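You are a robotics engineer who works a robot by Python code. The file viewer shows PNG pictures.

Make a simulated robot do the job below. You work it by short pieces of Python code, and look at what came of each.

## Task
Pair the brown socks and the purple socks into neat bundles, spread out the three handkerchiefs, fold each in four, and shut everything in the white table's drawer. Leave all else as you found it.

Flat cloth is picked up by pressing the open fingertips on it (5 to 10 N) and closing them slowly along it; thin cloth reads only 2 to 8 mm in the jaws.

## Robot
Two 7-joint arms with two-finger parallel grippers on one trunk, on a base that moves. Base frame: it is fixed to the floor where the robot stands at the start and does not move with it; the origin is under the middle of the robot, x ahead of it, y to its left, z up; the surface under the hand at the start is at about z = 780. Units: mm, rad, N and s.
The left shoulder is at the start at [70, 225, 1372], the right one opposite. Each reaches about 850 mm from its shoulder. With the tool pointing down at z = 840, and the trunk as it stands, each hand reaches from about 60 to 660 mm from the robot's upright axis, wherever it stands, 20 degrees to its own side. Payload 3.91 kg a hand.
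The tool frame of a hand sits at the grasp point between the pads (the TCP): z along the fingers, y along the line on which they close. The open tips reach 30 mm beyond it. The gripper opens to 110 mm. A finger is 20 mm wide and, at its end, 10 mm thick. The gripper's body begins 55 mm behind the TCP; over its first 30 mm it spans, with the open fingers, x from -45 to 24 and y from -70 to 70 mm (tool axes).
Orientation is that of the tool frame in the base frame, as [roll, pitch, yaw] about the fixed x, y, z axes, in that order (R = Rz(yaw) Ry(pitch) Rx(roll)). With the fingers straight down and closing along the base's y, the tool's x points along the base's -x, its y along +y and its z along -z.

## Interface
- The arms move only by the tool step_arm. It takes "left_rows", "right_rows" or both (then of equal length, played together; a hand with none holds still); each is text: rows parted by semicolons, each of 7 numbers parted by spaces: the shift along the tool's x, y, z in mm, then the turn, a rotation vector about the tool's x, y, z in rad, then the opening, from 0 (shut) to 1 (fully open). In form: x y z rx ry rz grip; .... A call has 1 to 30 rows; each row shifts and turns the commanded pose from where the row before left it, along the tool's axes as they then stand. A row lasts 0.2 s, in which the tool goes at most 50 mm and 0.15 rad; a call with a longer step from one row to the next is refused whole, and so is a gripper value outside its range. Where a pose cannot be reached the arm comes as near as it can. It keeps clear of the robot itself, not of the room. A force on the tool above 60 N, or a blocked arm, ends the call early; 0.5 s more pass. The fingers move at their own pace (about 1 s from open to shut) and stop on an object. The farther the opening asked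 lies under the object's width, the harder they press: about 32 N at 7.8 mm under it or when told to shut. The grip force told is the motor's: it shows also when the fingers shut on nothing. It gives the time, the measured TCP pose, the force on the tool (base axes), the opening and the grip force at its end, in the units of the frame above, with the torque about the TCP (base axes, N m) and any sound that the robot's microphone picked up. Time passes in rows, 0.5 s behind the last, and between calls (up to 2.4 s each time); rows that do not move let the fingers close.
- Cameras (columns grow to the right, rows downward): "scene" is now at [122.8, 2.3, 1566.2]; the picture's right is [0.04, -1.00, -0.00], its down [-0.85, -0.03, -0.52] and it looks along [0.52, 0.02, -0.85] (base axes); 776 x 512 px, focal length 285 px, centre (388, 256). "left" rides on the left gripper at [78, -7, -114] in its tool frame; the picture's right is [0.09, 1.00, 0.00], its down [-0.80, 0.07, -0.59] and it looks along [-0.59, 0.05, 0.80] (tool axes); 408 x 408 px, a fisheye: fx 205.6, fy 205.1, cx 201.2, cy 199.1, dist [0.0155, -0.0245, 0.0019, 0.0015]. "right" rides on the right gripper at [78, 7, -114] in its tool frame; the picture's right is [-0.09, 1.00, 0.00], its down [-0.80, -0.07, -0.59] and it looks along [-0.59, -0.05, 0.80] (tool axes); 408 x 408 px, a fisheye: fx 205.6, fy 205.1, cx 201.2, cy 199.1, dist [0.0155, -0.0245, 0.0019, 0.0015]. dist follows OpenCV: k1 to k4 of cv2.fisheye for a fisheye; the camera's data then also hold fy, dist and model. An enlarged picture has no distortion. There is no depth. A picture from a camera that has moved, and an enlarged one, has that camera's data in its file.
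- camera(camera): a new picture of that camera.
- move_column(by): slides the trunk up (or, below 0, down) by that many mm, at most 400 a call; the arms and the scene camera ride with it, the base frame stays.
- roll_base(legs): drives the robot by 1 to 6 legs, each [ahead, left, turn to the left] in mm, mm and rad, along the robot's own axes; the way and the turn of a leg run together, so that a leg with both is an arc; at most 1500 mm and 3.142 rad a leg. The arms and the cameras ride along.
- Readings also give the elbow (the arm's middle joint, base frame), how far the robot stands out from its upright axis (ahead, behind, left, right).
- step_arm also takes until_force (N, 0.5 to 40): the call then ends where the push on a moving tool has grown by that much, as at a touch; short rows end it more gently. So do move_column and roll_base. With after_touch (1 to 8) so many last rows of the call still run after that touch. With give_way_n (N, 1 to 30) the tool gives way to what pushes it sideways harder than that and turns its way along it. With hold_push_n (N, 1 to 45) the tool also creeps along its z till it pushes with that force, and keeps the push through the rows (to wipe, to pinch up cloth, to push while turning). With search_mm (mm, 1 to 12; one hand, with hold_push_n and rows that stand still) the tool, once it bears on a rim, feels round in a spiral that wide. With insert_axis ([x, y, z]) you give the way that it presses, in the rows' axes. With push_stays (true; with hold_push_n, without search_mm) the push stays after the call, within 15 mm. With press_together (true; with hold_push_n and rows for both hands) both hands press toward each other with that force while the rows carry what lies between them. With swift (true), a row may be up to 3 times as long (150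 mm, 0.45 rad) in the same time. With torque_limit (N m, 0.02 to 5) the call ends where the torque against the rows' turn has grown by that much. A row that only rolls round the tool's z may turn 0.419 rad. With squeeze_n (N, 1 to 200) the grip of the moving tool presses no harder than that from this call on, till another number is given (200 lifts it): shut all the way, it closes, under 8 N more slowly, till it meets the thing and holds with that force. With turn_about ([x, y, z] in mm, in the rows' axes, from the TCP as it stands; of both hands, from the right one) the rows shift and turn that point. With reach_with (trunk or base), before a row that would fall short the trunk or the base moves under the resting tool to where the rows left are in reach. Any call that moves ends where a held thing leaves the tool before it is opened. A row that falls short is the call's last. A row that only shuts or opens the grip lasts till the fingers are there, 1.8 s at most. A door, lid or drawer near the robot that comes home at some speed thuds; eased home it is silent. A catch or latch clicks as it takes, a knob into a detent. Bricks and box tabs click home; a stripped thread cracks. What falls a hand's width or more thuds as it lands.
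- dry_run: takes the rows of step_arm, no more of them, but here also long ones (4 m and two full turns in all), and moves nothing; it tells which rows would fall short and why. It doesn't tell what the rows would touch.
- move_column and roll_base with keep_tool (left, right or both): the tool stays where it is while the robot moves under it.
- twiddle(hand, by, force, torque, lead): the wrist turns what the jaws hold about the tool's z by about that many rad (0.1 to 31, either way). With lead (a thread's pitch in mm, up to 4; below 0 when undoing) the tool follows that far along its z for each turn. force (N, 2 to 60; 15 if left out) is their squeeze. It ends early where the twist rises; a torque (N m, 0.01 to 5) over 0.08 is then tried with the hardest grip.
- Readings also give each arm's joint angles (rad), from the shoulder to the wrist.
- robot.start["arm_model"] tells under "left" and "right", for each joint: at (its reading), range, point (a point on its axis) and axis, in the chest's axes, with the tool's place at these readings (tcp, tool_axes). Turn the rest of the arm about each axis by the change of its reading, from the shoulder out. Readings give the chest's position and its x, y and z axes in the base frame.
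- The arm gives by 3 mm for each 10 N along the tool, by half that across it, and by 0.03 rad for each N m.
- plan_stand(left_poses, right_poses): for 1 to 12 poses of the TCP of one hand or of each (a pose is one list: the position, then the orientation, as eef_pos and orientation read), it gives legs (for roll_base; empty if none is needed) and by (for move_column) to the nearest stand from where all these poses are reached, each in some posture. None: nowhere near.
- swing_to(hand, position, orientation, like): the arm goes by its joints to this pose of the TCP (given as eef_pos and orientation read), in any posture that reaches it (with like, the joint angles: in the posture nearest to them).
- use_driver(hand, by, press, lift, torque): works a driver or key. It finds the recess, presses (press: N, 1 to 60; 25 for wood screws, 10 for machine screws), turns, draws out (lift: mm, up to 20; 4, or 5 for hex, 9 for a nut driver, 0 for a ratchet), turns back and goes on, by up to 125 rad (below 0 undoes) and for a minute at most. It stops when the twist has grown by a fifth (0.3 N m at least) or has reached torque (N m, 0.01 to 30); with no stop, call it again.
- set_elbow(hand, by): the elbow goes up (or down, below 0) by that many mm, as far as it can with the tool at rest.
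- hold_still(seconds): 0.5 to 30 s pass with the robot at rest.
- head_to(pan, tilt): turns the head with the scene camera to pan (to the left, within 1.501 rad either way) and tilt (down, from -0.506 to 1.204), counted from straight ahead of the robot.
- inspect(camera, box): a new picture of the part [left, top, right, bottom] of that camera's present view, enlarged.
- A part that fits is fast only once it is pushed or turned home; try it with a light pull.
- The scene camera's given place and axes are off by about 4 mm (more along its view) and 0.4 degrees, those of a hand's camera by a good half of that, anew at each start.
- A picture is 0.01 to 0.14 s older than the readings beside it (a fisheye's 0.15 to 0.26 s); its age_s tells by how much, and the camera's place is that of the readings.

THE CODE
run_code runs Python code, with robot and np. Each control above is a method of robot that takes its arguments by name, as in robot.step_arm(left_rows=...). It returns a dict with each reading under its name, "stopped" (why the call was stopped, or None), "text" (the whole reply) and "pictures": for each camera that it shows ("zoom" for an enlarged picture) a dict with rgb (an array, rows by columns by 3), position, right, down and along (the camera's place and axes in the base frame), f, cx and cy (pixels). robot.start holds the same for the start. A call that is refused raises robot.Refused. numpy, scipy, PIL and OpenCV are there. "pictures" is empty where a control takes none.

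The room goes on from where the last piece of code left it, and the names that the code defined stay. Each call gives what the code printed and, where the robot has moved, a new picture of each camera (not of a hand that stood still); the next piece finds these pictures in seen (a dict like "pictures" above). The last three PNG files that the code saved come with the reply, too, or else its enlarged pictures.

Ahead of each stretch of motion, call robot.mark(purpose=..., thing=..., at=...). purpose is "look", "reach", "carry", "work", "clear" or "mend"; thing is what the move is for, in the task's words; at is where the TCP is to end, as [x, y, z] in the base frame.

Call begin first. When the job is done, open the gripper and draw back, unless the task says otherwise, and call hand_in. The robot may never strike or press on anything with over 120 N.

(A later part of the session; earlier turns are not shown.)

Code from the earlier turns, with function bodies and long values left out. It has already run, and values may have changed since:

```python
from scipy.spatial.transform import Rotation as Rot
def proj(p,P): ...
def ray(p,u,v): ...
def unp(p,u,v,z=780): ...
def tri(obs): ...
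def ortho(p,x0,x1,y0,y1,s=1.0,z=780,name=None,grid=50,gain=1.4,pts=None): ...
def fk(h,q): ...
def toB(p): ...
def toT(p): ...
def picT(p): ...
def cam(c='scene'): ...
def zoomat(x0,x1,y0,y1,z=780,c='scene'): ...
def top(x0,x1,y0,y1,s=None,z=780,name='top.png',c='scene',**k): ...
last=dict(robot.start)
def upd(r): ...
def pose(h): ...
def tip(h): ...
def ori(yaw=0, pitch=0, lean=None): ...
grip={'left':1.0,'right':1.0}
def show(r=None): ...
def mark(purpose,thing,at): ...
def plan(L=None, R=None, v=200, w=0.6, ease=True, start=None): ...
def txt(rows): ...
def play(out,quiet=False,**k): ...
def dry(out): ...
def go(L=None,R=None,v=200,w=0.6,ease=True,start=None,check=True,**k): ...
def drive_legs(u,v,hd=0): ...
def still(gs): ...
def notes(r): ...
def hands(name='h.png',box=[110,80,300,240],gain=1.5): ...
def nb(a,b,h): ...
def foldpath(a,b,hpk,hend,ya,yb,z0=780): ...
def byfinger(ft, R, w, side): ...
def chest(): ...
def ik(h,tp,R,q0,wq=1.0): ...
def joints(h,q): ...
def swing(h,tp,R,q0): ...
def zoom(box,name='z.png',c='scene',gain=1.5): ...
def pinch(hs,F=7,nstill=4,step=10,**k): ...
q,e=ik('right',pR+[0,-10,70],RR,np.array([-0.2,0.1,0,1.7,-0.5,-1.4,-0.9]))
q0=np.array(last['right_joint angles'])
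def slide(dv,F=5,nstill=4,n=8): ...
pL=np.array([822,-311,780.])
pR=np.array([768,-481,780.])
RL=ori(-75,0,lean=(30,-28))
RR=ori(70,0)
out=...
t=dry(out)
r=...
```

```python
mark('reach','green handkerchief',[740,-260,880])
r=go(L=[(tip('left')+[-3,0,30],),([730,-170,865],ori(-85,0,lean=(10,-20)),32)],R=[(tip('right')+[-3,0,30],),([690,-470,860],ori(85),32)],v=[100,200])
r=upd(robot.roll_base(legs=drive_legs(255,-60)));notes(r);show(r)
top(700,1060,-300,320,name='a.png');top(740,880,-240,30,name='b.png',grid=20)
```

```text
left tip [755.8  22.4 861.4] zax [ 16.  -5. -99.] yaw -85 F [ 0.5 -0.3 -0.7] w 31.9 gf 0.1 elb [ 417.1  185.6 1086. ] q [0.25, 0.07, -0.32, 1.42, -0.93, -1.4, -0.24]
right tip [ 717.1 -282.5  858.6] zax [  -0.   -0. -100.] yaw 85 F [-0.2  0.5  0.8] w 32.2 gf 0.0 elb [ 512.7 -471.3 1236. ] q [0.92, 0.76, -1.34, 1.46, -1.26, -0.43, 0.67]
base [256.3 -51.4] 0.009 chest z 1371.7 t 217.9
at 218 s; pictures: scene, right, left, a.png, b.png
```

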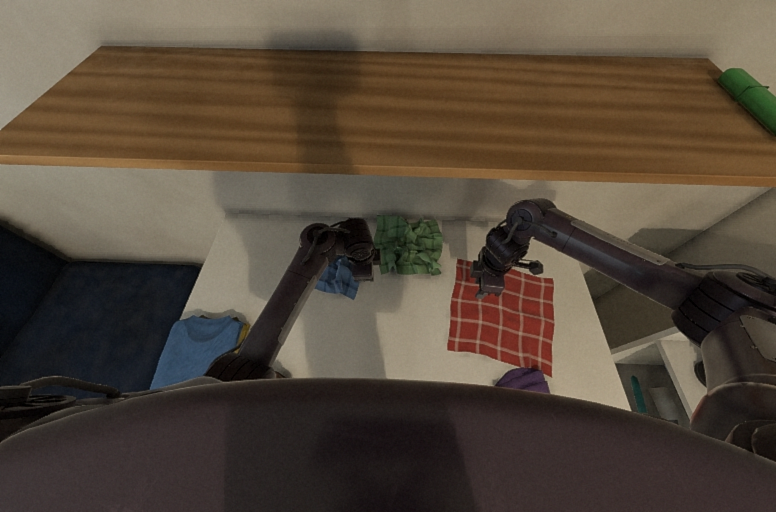

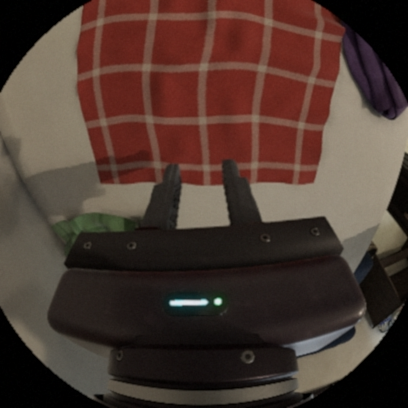

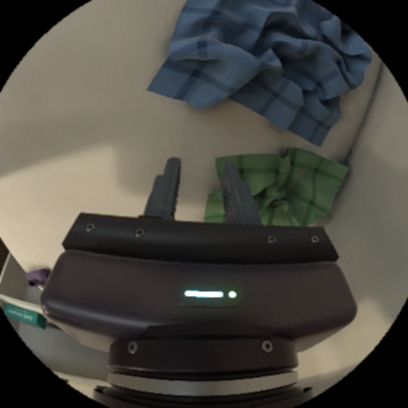

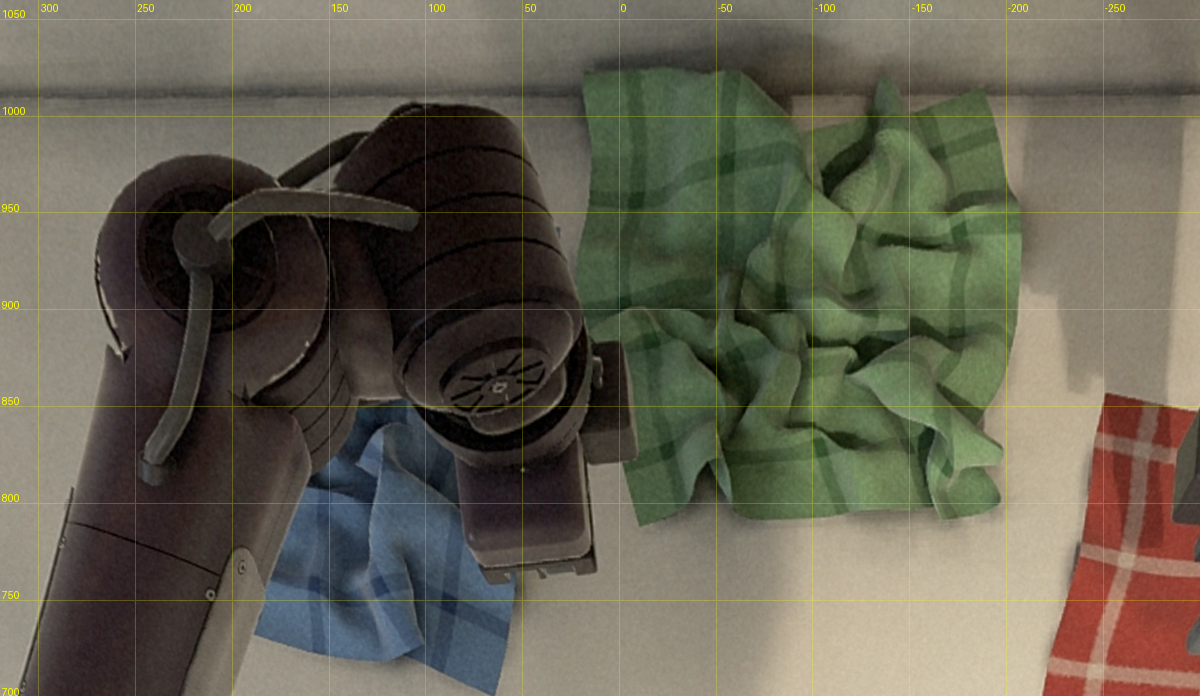

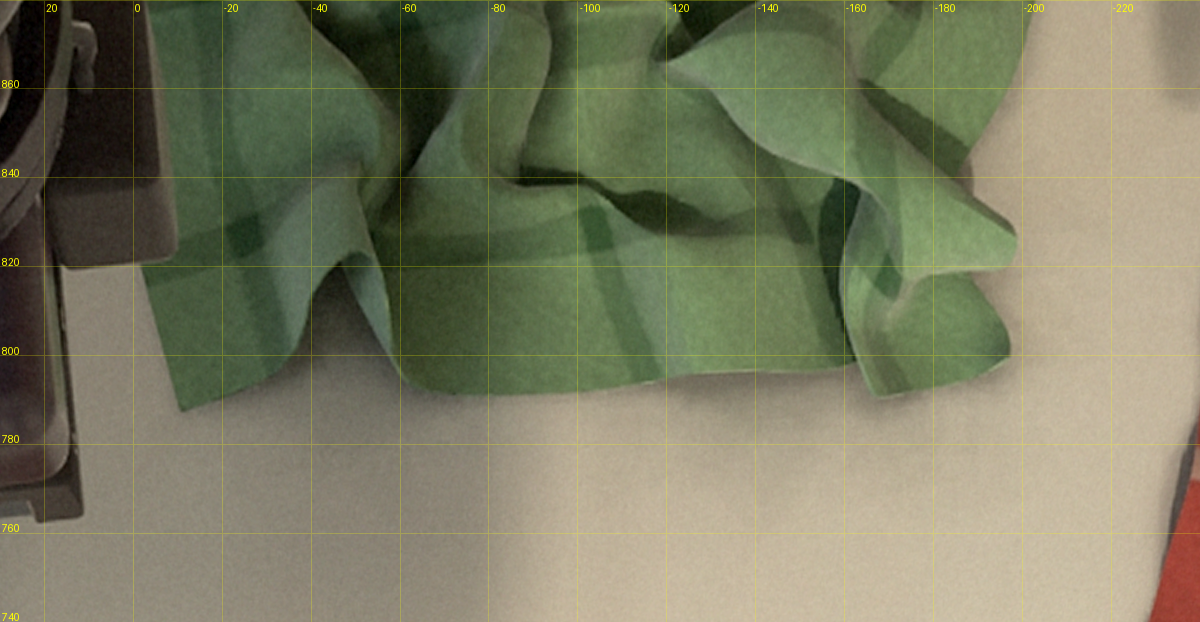

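```python
pL=np.array([768,277.5,780.]);pR=np.array([717,76,780.])
mark('reach','blue handkerchief',pL+[0,0,36])
out=plan(L=[([750,170,870],ori(-95),10),(pL+[-3,-5,40],ori(-102),0),(pL+[0,0,6],ori(-104),0)],R=[([700,-90,865],ori(80),10),(pR+[-3,-8,40],ori(76),0),(pR+[0,0,6],ori(76),0)],v=[220,200,80])
t=dry(out)
if 'short' not in t:
    r=play(out);show(r);hands(box=[60,40,340,260])
```

```text
dry(12): right hand would fall short: row 9, 10, 11, 12 (row 9: the arm would meet the robot's body; short by 8.0 mm and 0.0 rad; the last pose is in reach with the trunk moved by -350.0 mm; with reach_with the robot looks for a place from which the rows are in reach)
at 218 s; pictures: scene
```

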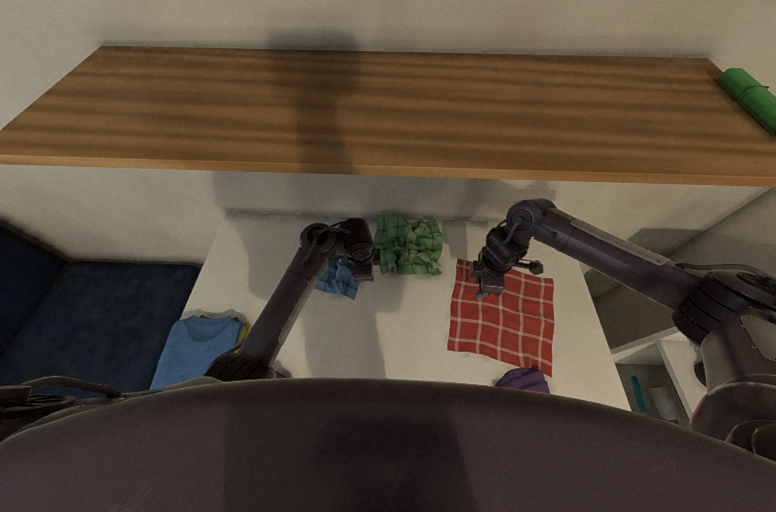

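```python
def drylong(L=None,R=None,n=3):
    rows={}
    for h,W in (('left',L),('right',R)):
        if not W: continue
        p,Rm=pose(h);rr=[]
        for wp in W:
            R2=Rm if (len(wp)<2 or wp[1] is None) else wp[1];p2=np.array(wp[0],float)-30*R2[:,2]
            rr.append(np.r_[Rm.T@(p2-p),Rot.from_matrix(Rm.T@R2).as_rotvec(),grip[h]]);p,Rm=p2,R2
        rows[h+'_rows']=txt(rr)
    t=robot.dry_run(**rows)['text'];print('drylong:',t);return t
for pit in (15,25):
    pR=np.array([718,82,780.])
    AL=[([750,170,870],ori(-95),10),(pL+[-3,-5,40],ori(-102),0),(pL+[0,0,6],ori(-104),0)]
    AR=[([700,-90,865],ori(80,10),10),(pR+[-3,-8,40],ori(76,pit),0),(pR+[0,0,10],ori(76,pit),0)]
    DL=[([700,292,781],ori(-99)),([620,292,781],ori(-93)),([545,190,781],ori(-90)),([490,148,781],ori(-90)),([402,146,781],ori(-90))]
    DR=[([665,68,784],ori(81,pit)),([608,60,784],ori(87,pit)),([545,-42,784],ori(90,pit)),([490,-84,784],ori(90,pit)),([402,-86,784],ori(90,pit))]
    drylong(AL+DL,AR+DR)
```

```text
drylong: every row is in reach
drylong: every row is in reach
at 218 s; pictures: scene
```

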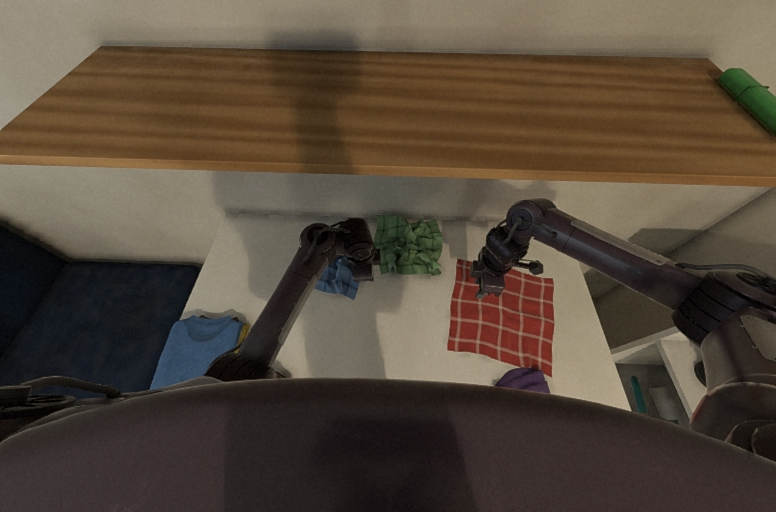

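```python
pit=15
AR=[([700,-90,865],ori(80,8),10),(pR+[-3,-8,40],ori(76,pit),0),(pR+[0,0,9],ori(76,pit),0)]
r=go(L=AL,R=AR,v=[220,200,80]);show(r);hands(box=[60,40,340,260])
```

```text
left tip [768.8 277.7 786.4] zax [   0.    0. -100.] yaw -104 F [ 0.1  0.7 -0.3] w 0.0 gf 23.6 elb [ 446.2  269.  1115. ] q [0.37, 0.33, -0.01, 0.96, -0.95, -1.19, -1.02]
right tip [718.7  81.9 788.2] zax [  7.  25. -97.] yaw 76 F [1.  1.5 1.9] w 0.0 gf 25.6 elb [ 547.4 -222.6 1175. ] q [0.83, -0.12, -1.42, 0.75, -0.87, -0.47, 0.78]
base [256.3 -51.3] 0.009 chest z 1371.8 t 221.2
at 221 s; pictures: scene, right, left, h.png
```

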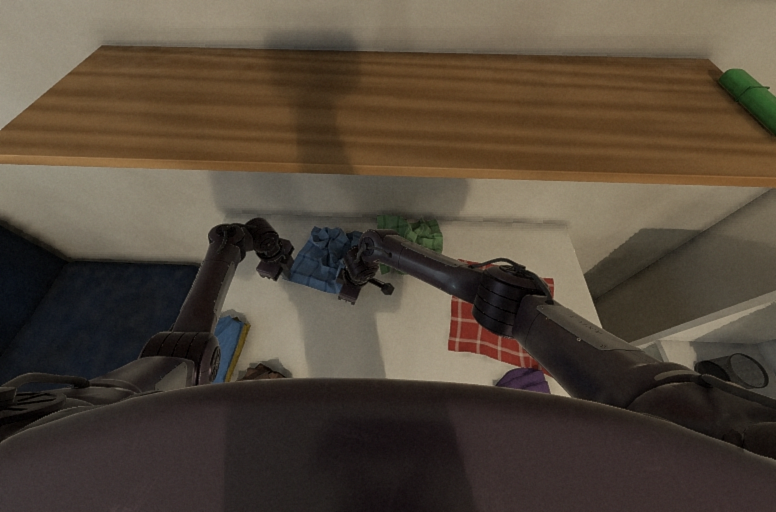

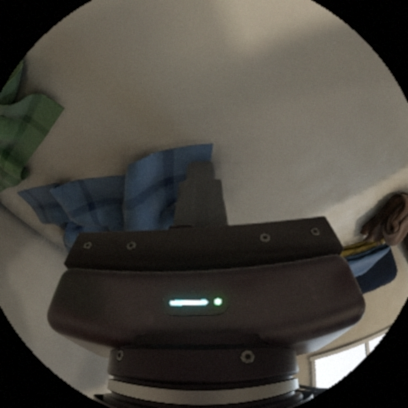

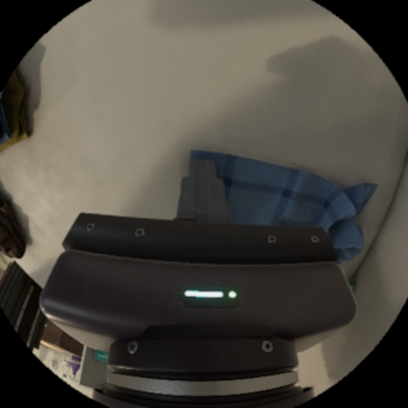

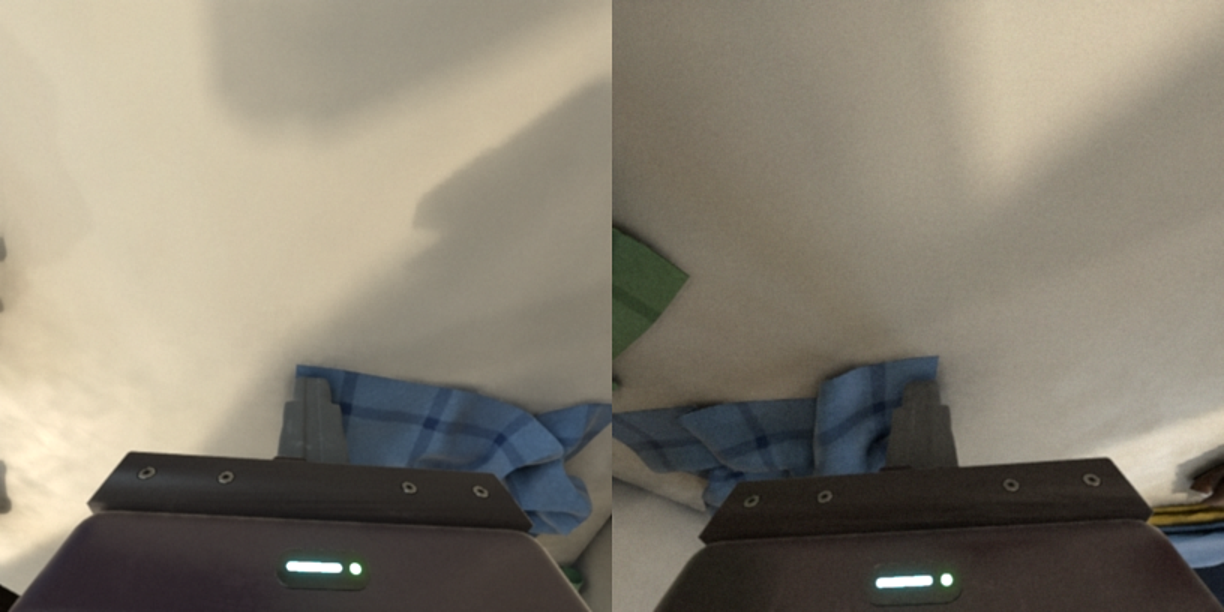

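```python
def drag(L=None,R=None,F=5,v=85,nstill=4):
    f=lambda W,h:[([w[0][0],w[0][1],tip(h)[2]],)+tuple(w[1:]) for w in W] if W else None
    out=plan(f(L,'left'),f(R,'right'),v=v)
    rows={h+'_rows':txt([np.r_[np.zeros(6),grip[h]]]*nstill+rr) for h,rr in out.items()}
    n=len(next(iter(out.values())))+nstill
    assert n<=30,n
    r=upd(robot.step_arm(**rows,hold_push_n=F));notes(r)
    for h,rr in out.items(): grip[h]=float(rr[-1][6])
    return r
mark('work','blue handkerchief',[402,146,810])
r=drag(DL,DR,v=90);show(r)
top(480,800,-200,300,name='a.png');hands(box=[0,0,408,300])
```

```text
left tip [402.8 144.  781.2] zax [   1.    0. -100.] yaw -90 F [4.2 0.  4.7] w 0.0 gf 22.7 elb [ 181.2  358.7 1185. ] q [-0.73, 0.7, -0.44, 2.05, -0.32, -1.07, -0.5]
right tip [401.8 -84.  785.3] zax [ -0.  43. -90.] yaw 90 F [1.9 1.9 7.3] w 0.0 gf 25.3 elb [ 401.5 -486.5 1168. ] q [0.36, 0.83, -1.71, 1.94, -0.24, -0.62, 0.35]
base [256.2 -51.3] 0.009 chest z 1371.8 t 227.7
at 228 s; pictures: scene, right, left, a.png, h.png
```

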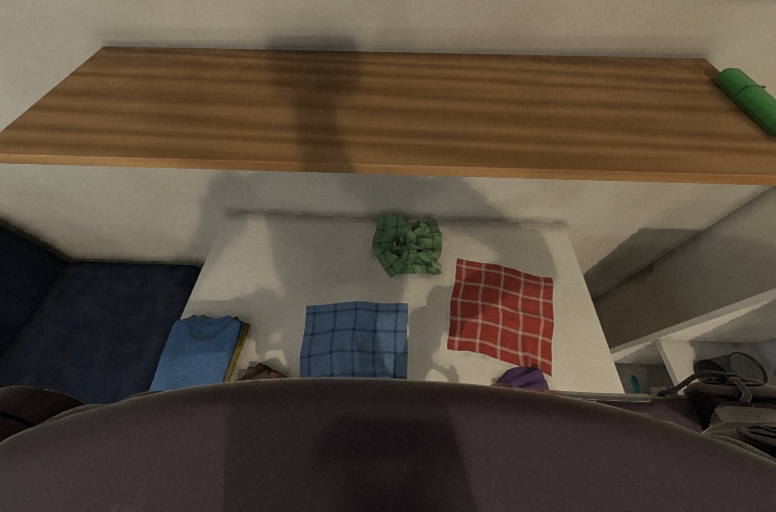

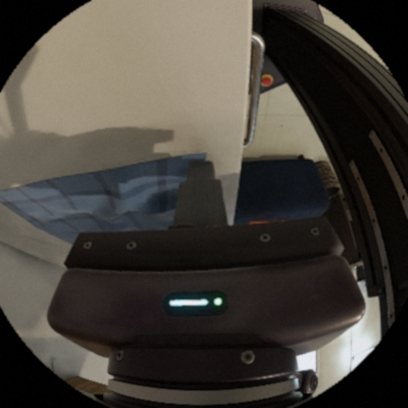

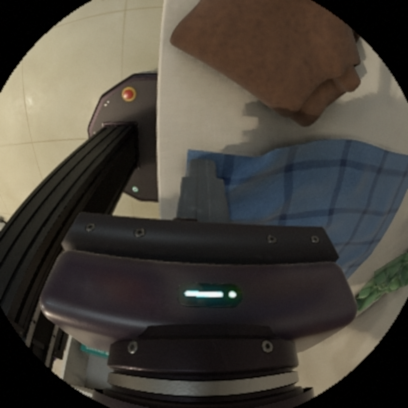

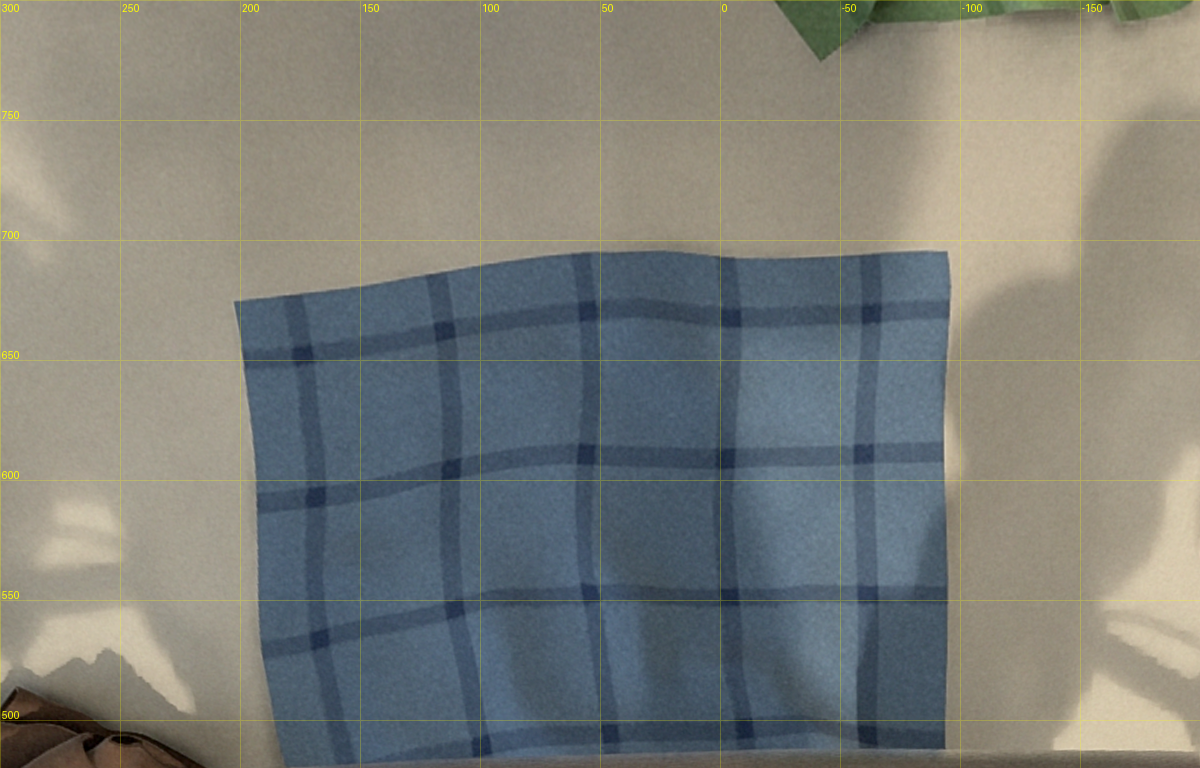

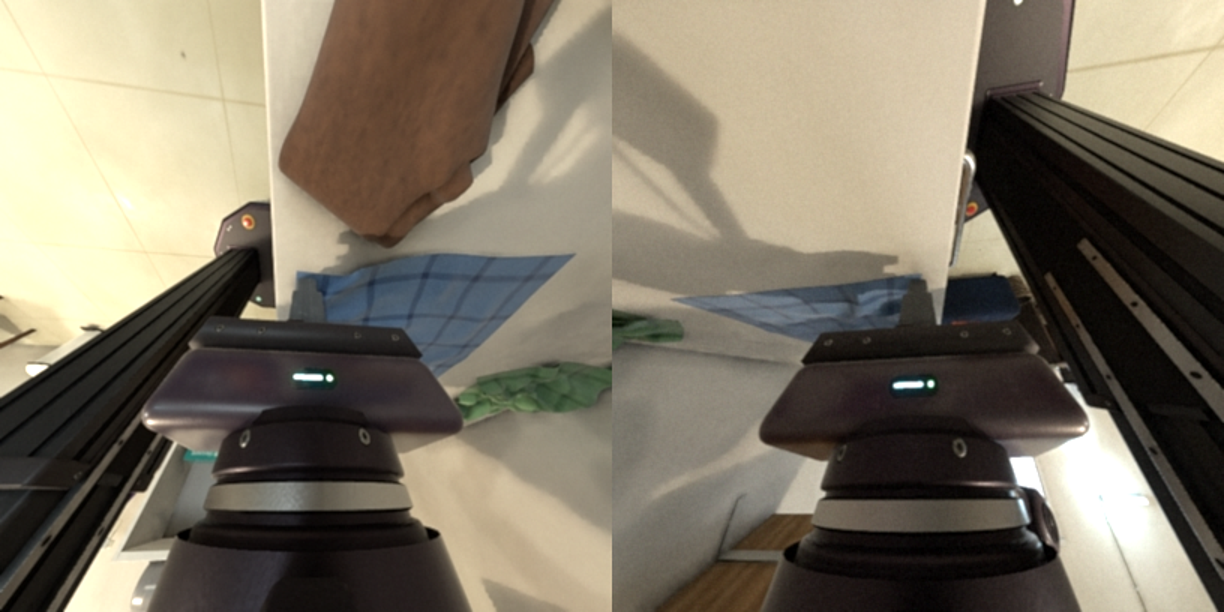

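```python
mark('work','blue handkerchief',[394,152,810])
r=drag([([394,152,0],)],[([394,-113,0],)],v=40,nstill=1);show(r)
mark('reach','green handkerchief',[740,-200,880])
out=plan(L=[(tip('left')+[5,0,30],),([560,130,865],ori(-85),0),([720,40,860],ori(-70,0),0)],R=[(tip('right')+[5,0,30],),([560,-170,865],ori(90,10),0),([720,-240,860],ori(90,0),0)],v=[100,220,200])
t=dry(out)
if 'short' not in t:
    r=play(out);show(r)
    top(480,800,-200,300,name='a.png');top(740,880,-240,30,name='b.png',grid=20)
```

```text
left tip [393.8 151.4 781.2] zax [   1.   -0. -100.] yaw -90 F [ 3.2 -3.3  5.5] w 0.0 gf 23.2 elb [ 180.   365.9 1194. ] q [-0.76, 0.73, -0.43, 2.06, -0.3, -1.04, -0.49]
right tip [ 394.4 -109.5  785.2] zax [ -0.  44. -90.] yaw 90 F [ 1.1  3.4 13.7] w 0.0 gf 24.8 elb [ 392.6 -503.7 1184. ] q [0.35, 0.92, -1.72, 1.97, -0.2, -0.56, 0.3]
base [256.3 -51.3] 0.009 chest z 1371.9 t 229.3
dry(13): every row is in reach
left tip [721.   40.3 855.1] zax [  -0.    0. -100.] yaw -70 F [0.6 0.2 0.4] w 0.0 gf 22.5 elb [ 391.   148.2 1079. ] q [0.16, -0.07, -0.16, 1.45, -0.75, -1.63, -0.3]
right tip [ 720.1 -242.   854.7] zax [   0.   -1. -100.] yaw 90 F [2.2 1.  0.3] w 0.0 gf 25.2 elb [ 532.5 -446.2 1231. ] q [0.95, 0.66, -1.4, 1.44, -1.26, -0.45, 0.67]
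base [256.3 -51.3] 0.009 chest z 1371.6 t 233.0
at 233 s; pictures: scene, right, left, a.png, b.png
```

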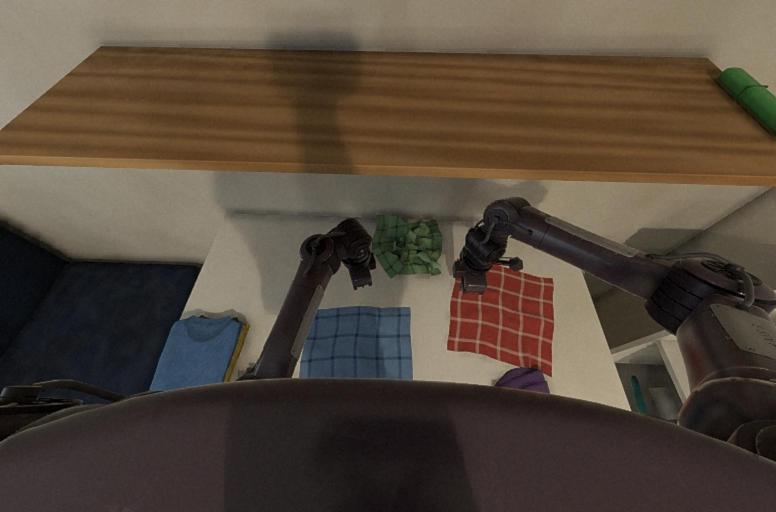

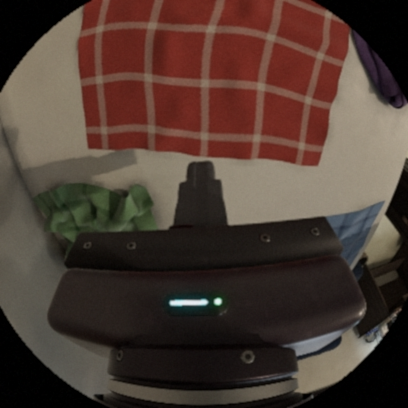

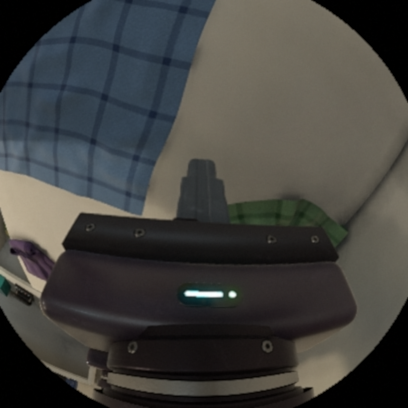

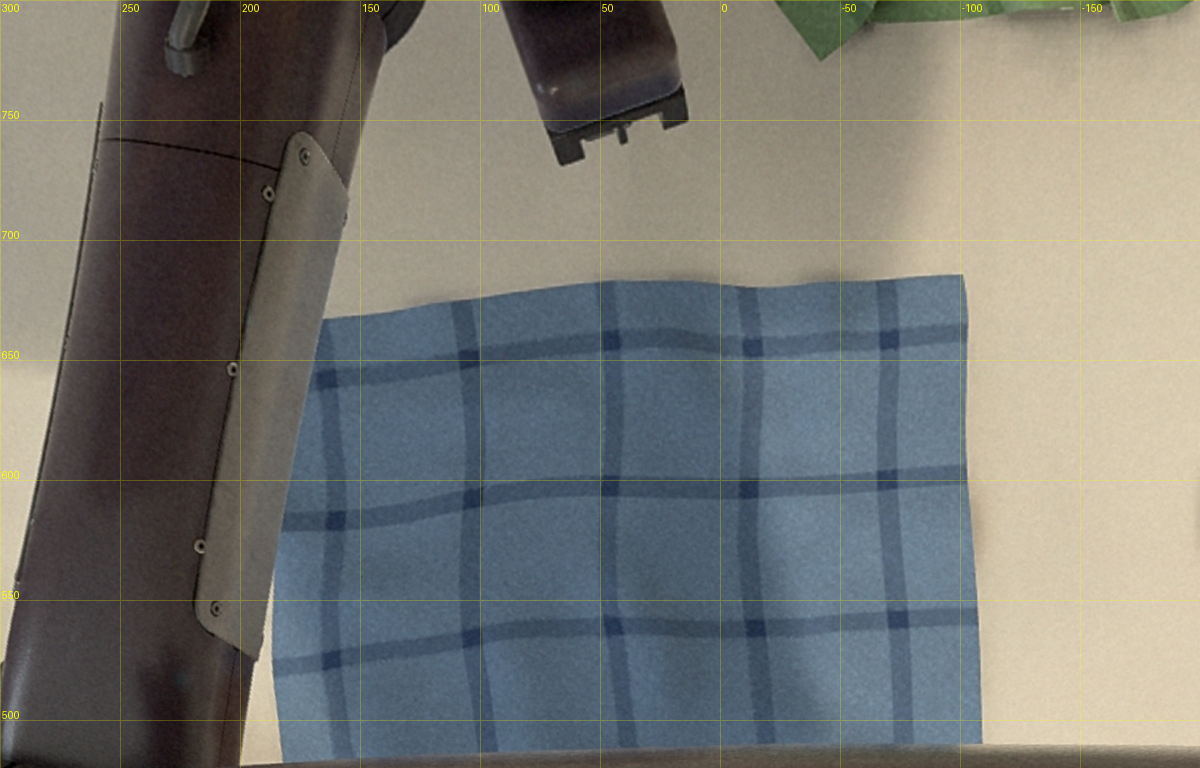

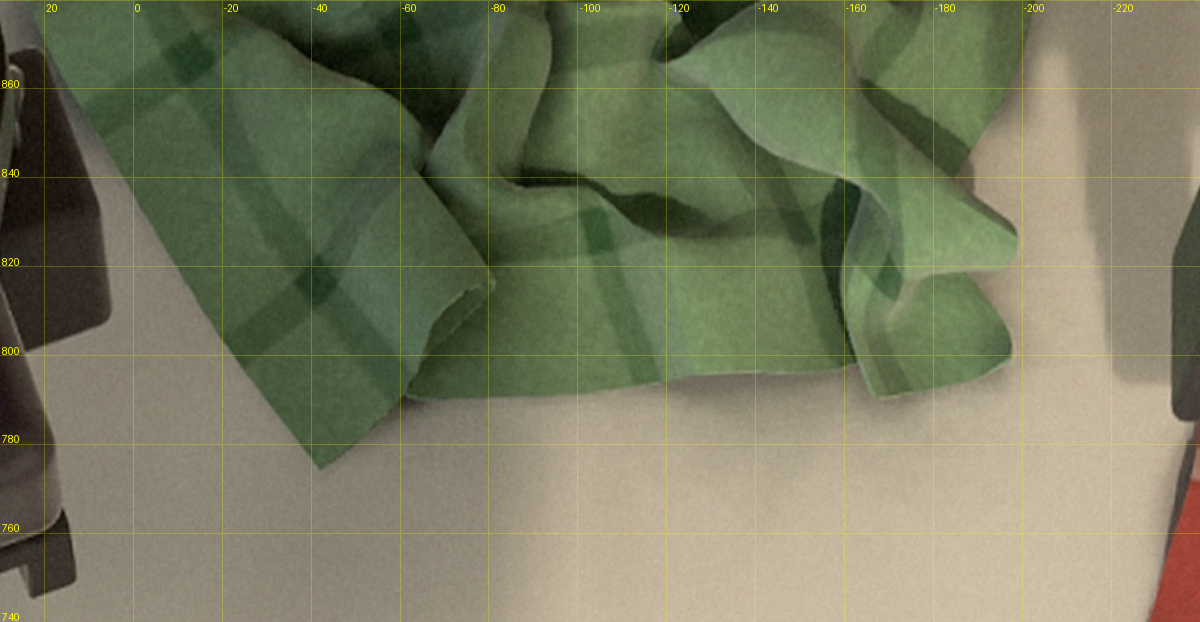

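```python
pL=np.array([793,-42,780.]);pR=np.array([807,-182,780.])
mark('reach','green handkerchief',pL+[0,0,36])
out=plan(L=[(pL+[-3,3,40],ori(-58),0),(pL+[0,0,7],ori(-58),0)],R=[(pR+[-3,-5,45],ori(95,12),0),(pR+[0,0,12],ori(95,12),0)],v=[170,70])
t=dry(out)
if 'short' not in t:
    r=play(out);show(r);hands(box=[120,80,290,220])
```

```text
dry(7): every row is in reach
left tip [792.5 -42.5 786.8] zax [   0.   -0. -100.] yaw -58 F [ 1.4  0.1 -0.4] w 0.0 gf 22.9 elb [ 493.6  120.1 1129. ] q [0.55, -0.15, -0.45, 0.74, -0.39, -1.26, -0.17]
right tip [ 808.  -181.   791.1] zax [ -2.  20. -98.] yaw 95 F [2.1 1.2 1.8] w 0.0 gf 24.2 elb [ 573.4 -337.  1211. ] q [0.98, 0.27, -1.42, 0.66, -1.06, -0.11, 0.18]
base [256.3 -51.3] 0.009 chest z 1371.6 t 235.6
at 236 s; pictures: scene, right, left, h.png
```

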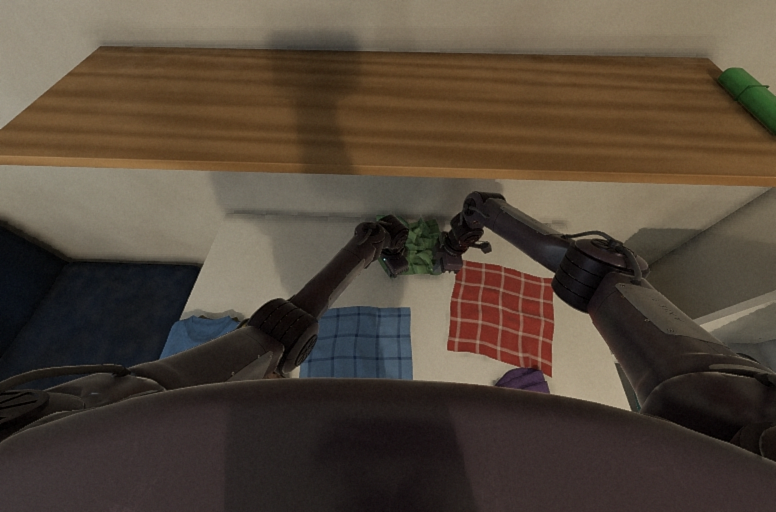

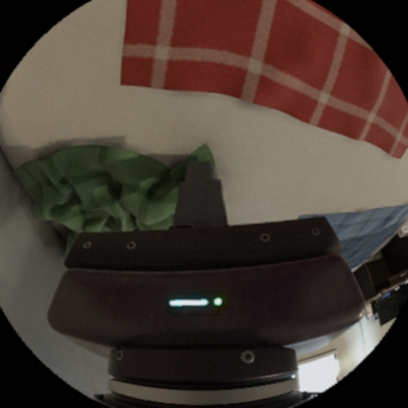

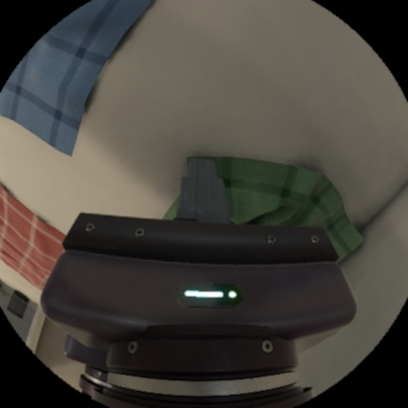

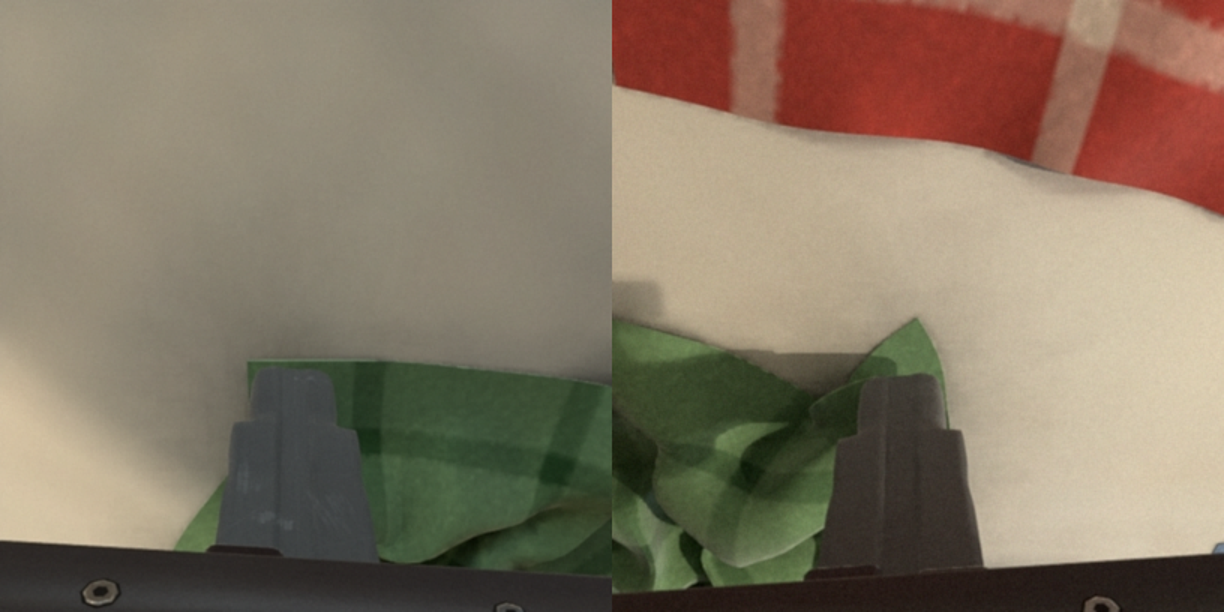

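```python
r=go(R=[(tip('right')+[-2,-3,-3],)],v=40)
mark('work','green handkerchief',[712,116,810])
r=drag([([775,30,0],ori(-74)),([745,95,0],ori(-88)),([708,112,0],ori(-90))],[([780,-178,0],ori(94,12)),([752,-160,0],ori(91,12)),([712,-152,0],ori(90,12))],v=70,nstill=5);show(r)
top(660,1040,-240,220,name='a.png');hands(box=[60,60,340,240])
```

```text
left tip [709.5 112.4 781.2] zax [   0.   -0. -100.] yaw -90 F [ 2.5 -0.4  6.4] w 0.0 gf 23.4 elb [ 403.3  225.3 1086. ] q [0.2, 0.19, -0.26, 1.26, -0.98, -1.28, -0.4]
right tip [ 711.1 -150.7  783.3] zax [  0.  21. -98.] yaw 90 F [1.3 2.  2.4] w 0.0 gf 24.3 elb [ 522.8 -405.  1183. ] q [0.79, 0.5, -1.36, 1.23, -0.99, -0.36, 0.47]
base [256.3 -51.3] 0.009 chest z 1371.6 t 241.3
at 241 s; pictures: scene, right, left, a.png, h.png
```

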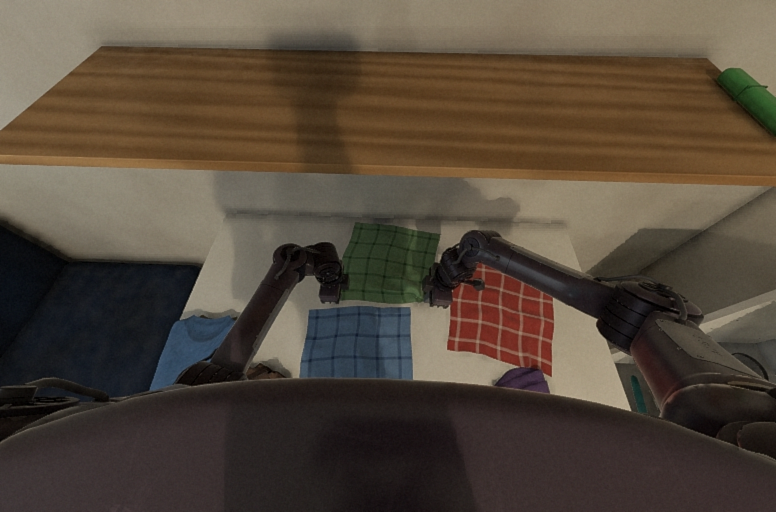

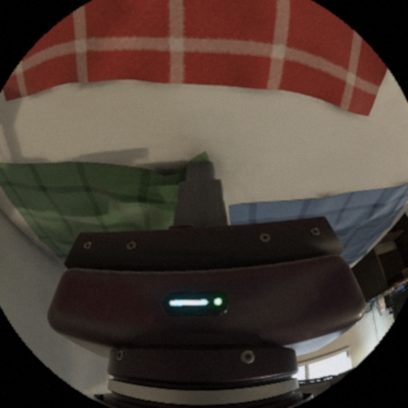

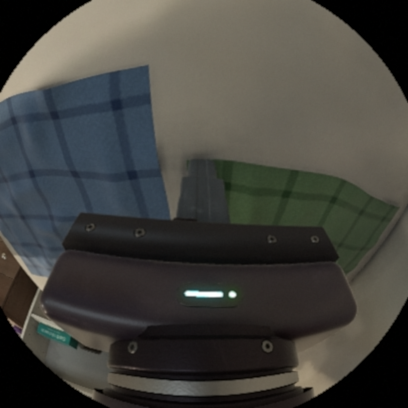

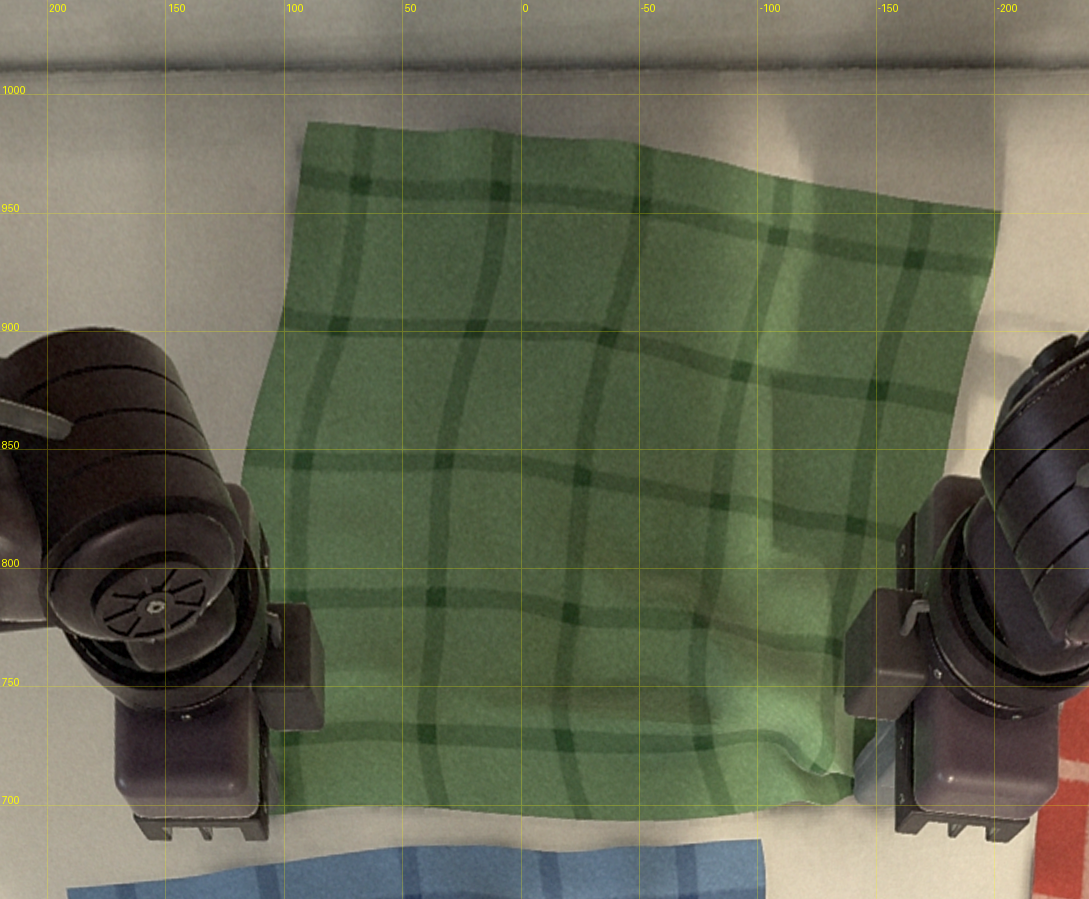

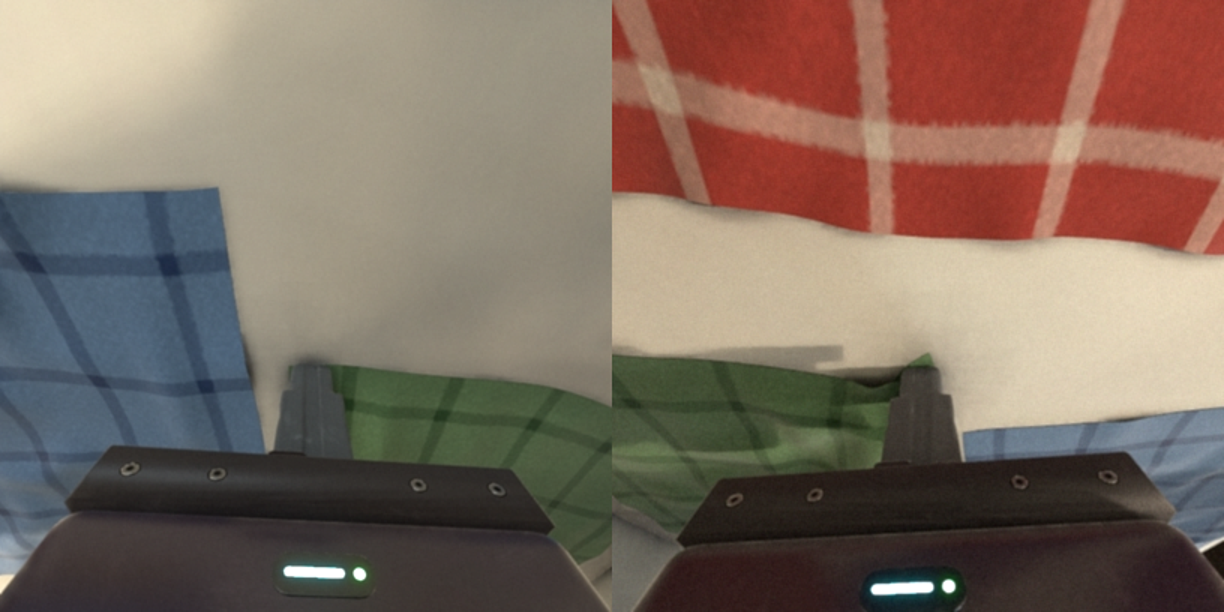

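```python
mark('work','green handkerchief',[697,-163,810])
r=drag([([709.5,112.4,0],)],[([697,-163,0],ori(78,12))],v=30,nstill=1)
mark('clear','green handkerchief',[790,170,880])
r=go(L=[(tip('left')+[0,0,25],),([780,165,850],ori(-96),30)],R=[(tip('right')+[0,0,25],),([760,-235,850],ori(84,0),30)],v=[90,150]);show(r)
pg=top(660,1040,-240,220,name='a.png')
```

```text
left tip [779.9 163.9 846.3] zax [  -0.    0. -100.] yaw -96 F [-1.4  0.2  0.1] w 30.1 gf 0.0 elb [ 463.   209.9 1108. ] q [0.42, 0.13, 0.01, 1.11, -1.24, -1.45, -0.51]
right tip [ 760.5 -236.3  845.4] zax [  -1.   -0. -100.] yaw 84 F [0.1 1.4 1.2] w 30.4 gf 0.2 elb [ 544.9 -415.4 1217. ] q [0.93, 0.54, -1.3, 1.2, -1.28, -0.46, 0.62]
base [256.3 -51.3] 0.009 chest z 1371.6 t 245.3
at 245 s; pictures: scene, right, left, a.png
```

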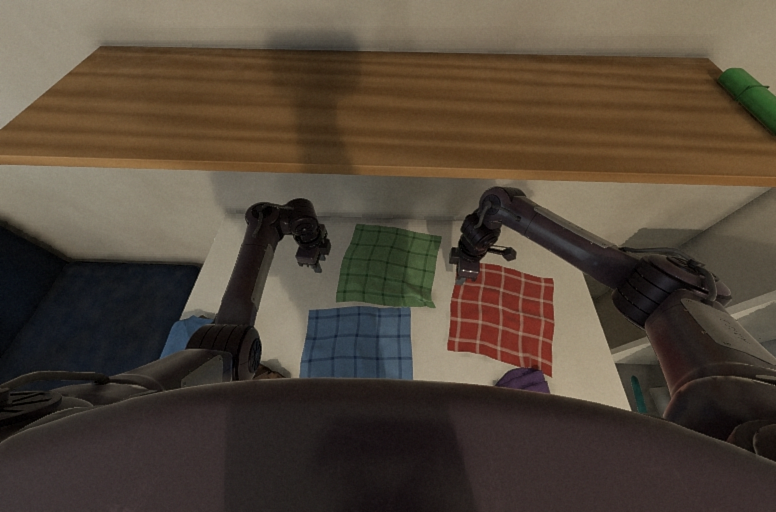

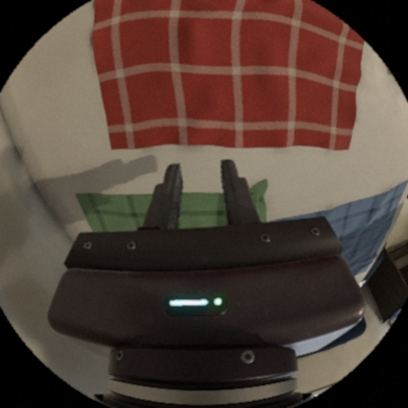

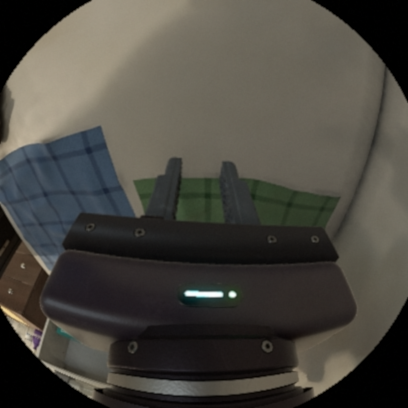

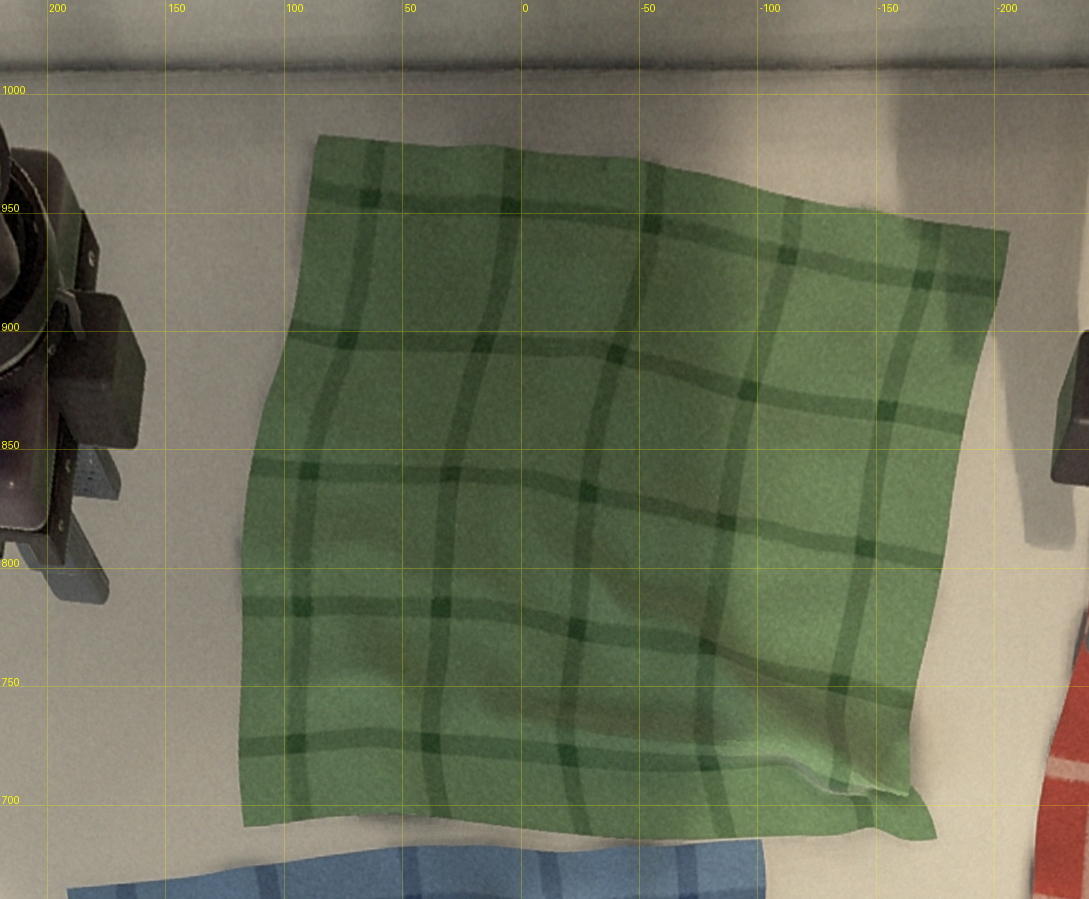

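```python
pR=np.array([691,-161,780.])
mark('work','green handkerchief',pR+[-34,0,30])
r=go(R=[(pR+[5,-8,30],ori(82),0),(pR+[0,0,6],ori(82),0)],v=[150,70])
r=drag(None,[(pR+[-34,0,0],)],v=40,nstill=4)
mark('reach','green handkerchief',[790,-200,860])
r=go(R=[(tip('right')+[0,0,25],),([770,-215,845],ori(82,5),30)],v=[90,150]);show(r)
pg=top(640,1020,-240,220,name='a.png')
```

```text
left tip [779.6 163.7 846.6] zax [  -0.    0. -100.] yaw -96 F [-0.8 -0.  -0.3] w 30.1 gf 0.1 elb [ 463.   209.9 1108. ] q [0.42, 0.13, 0.01, 1.11, -1.24, -1.45, -0.51]
right tip [ 767.9 -216.1  842.7] zax [   1.    9. -100.] yaw 82 F [0.8 0.4 1.3] w 29.8 gf 0.1 elb [ 541.1 -413.  1210. ] q [0.9, 0.53, -1.24, 1.18, -1.23, -0.42, 0.59]
base [256.3 -51.3] 0.009 chest z 1371.6 t 251.8
at 252 s; pictures: scene, right, a.png
```

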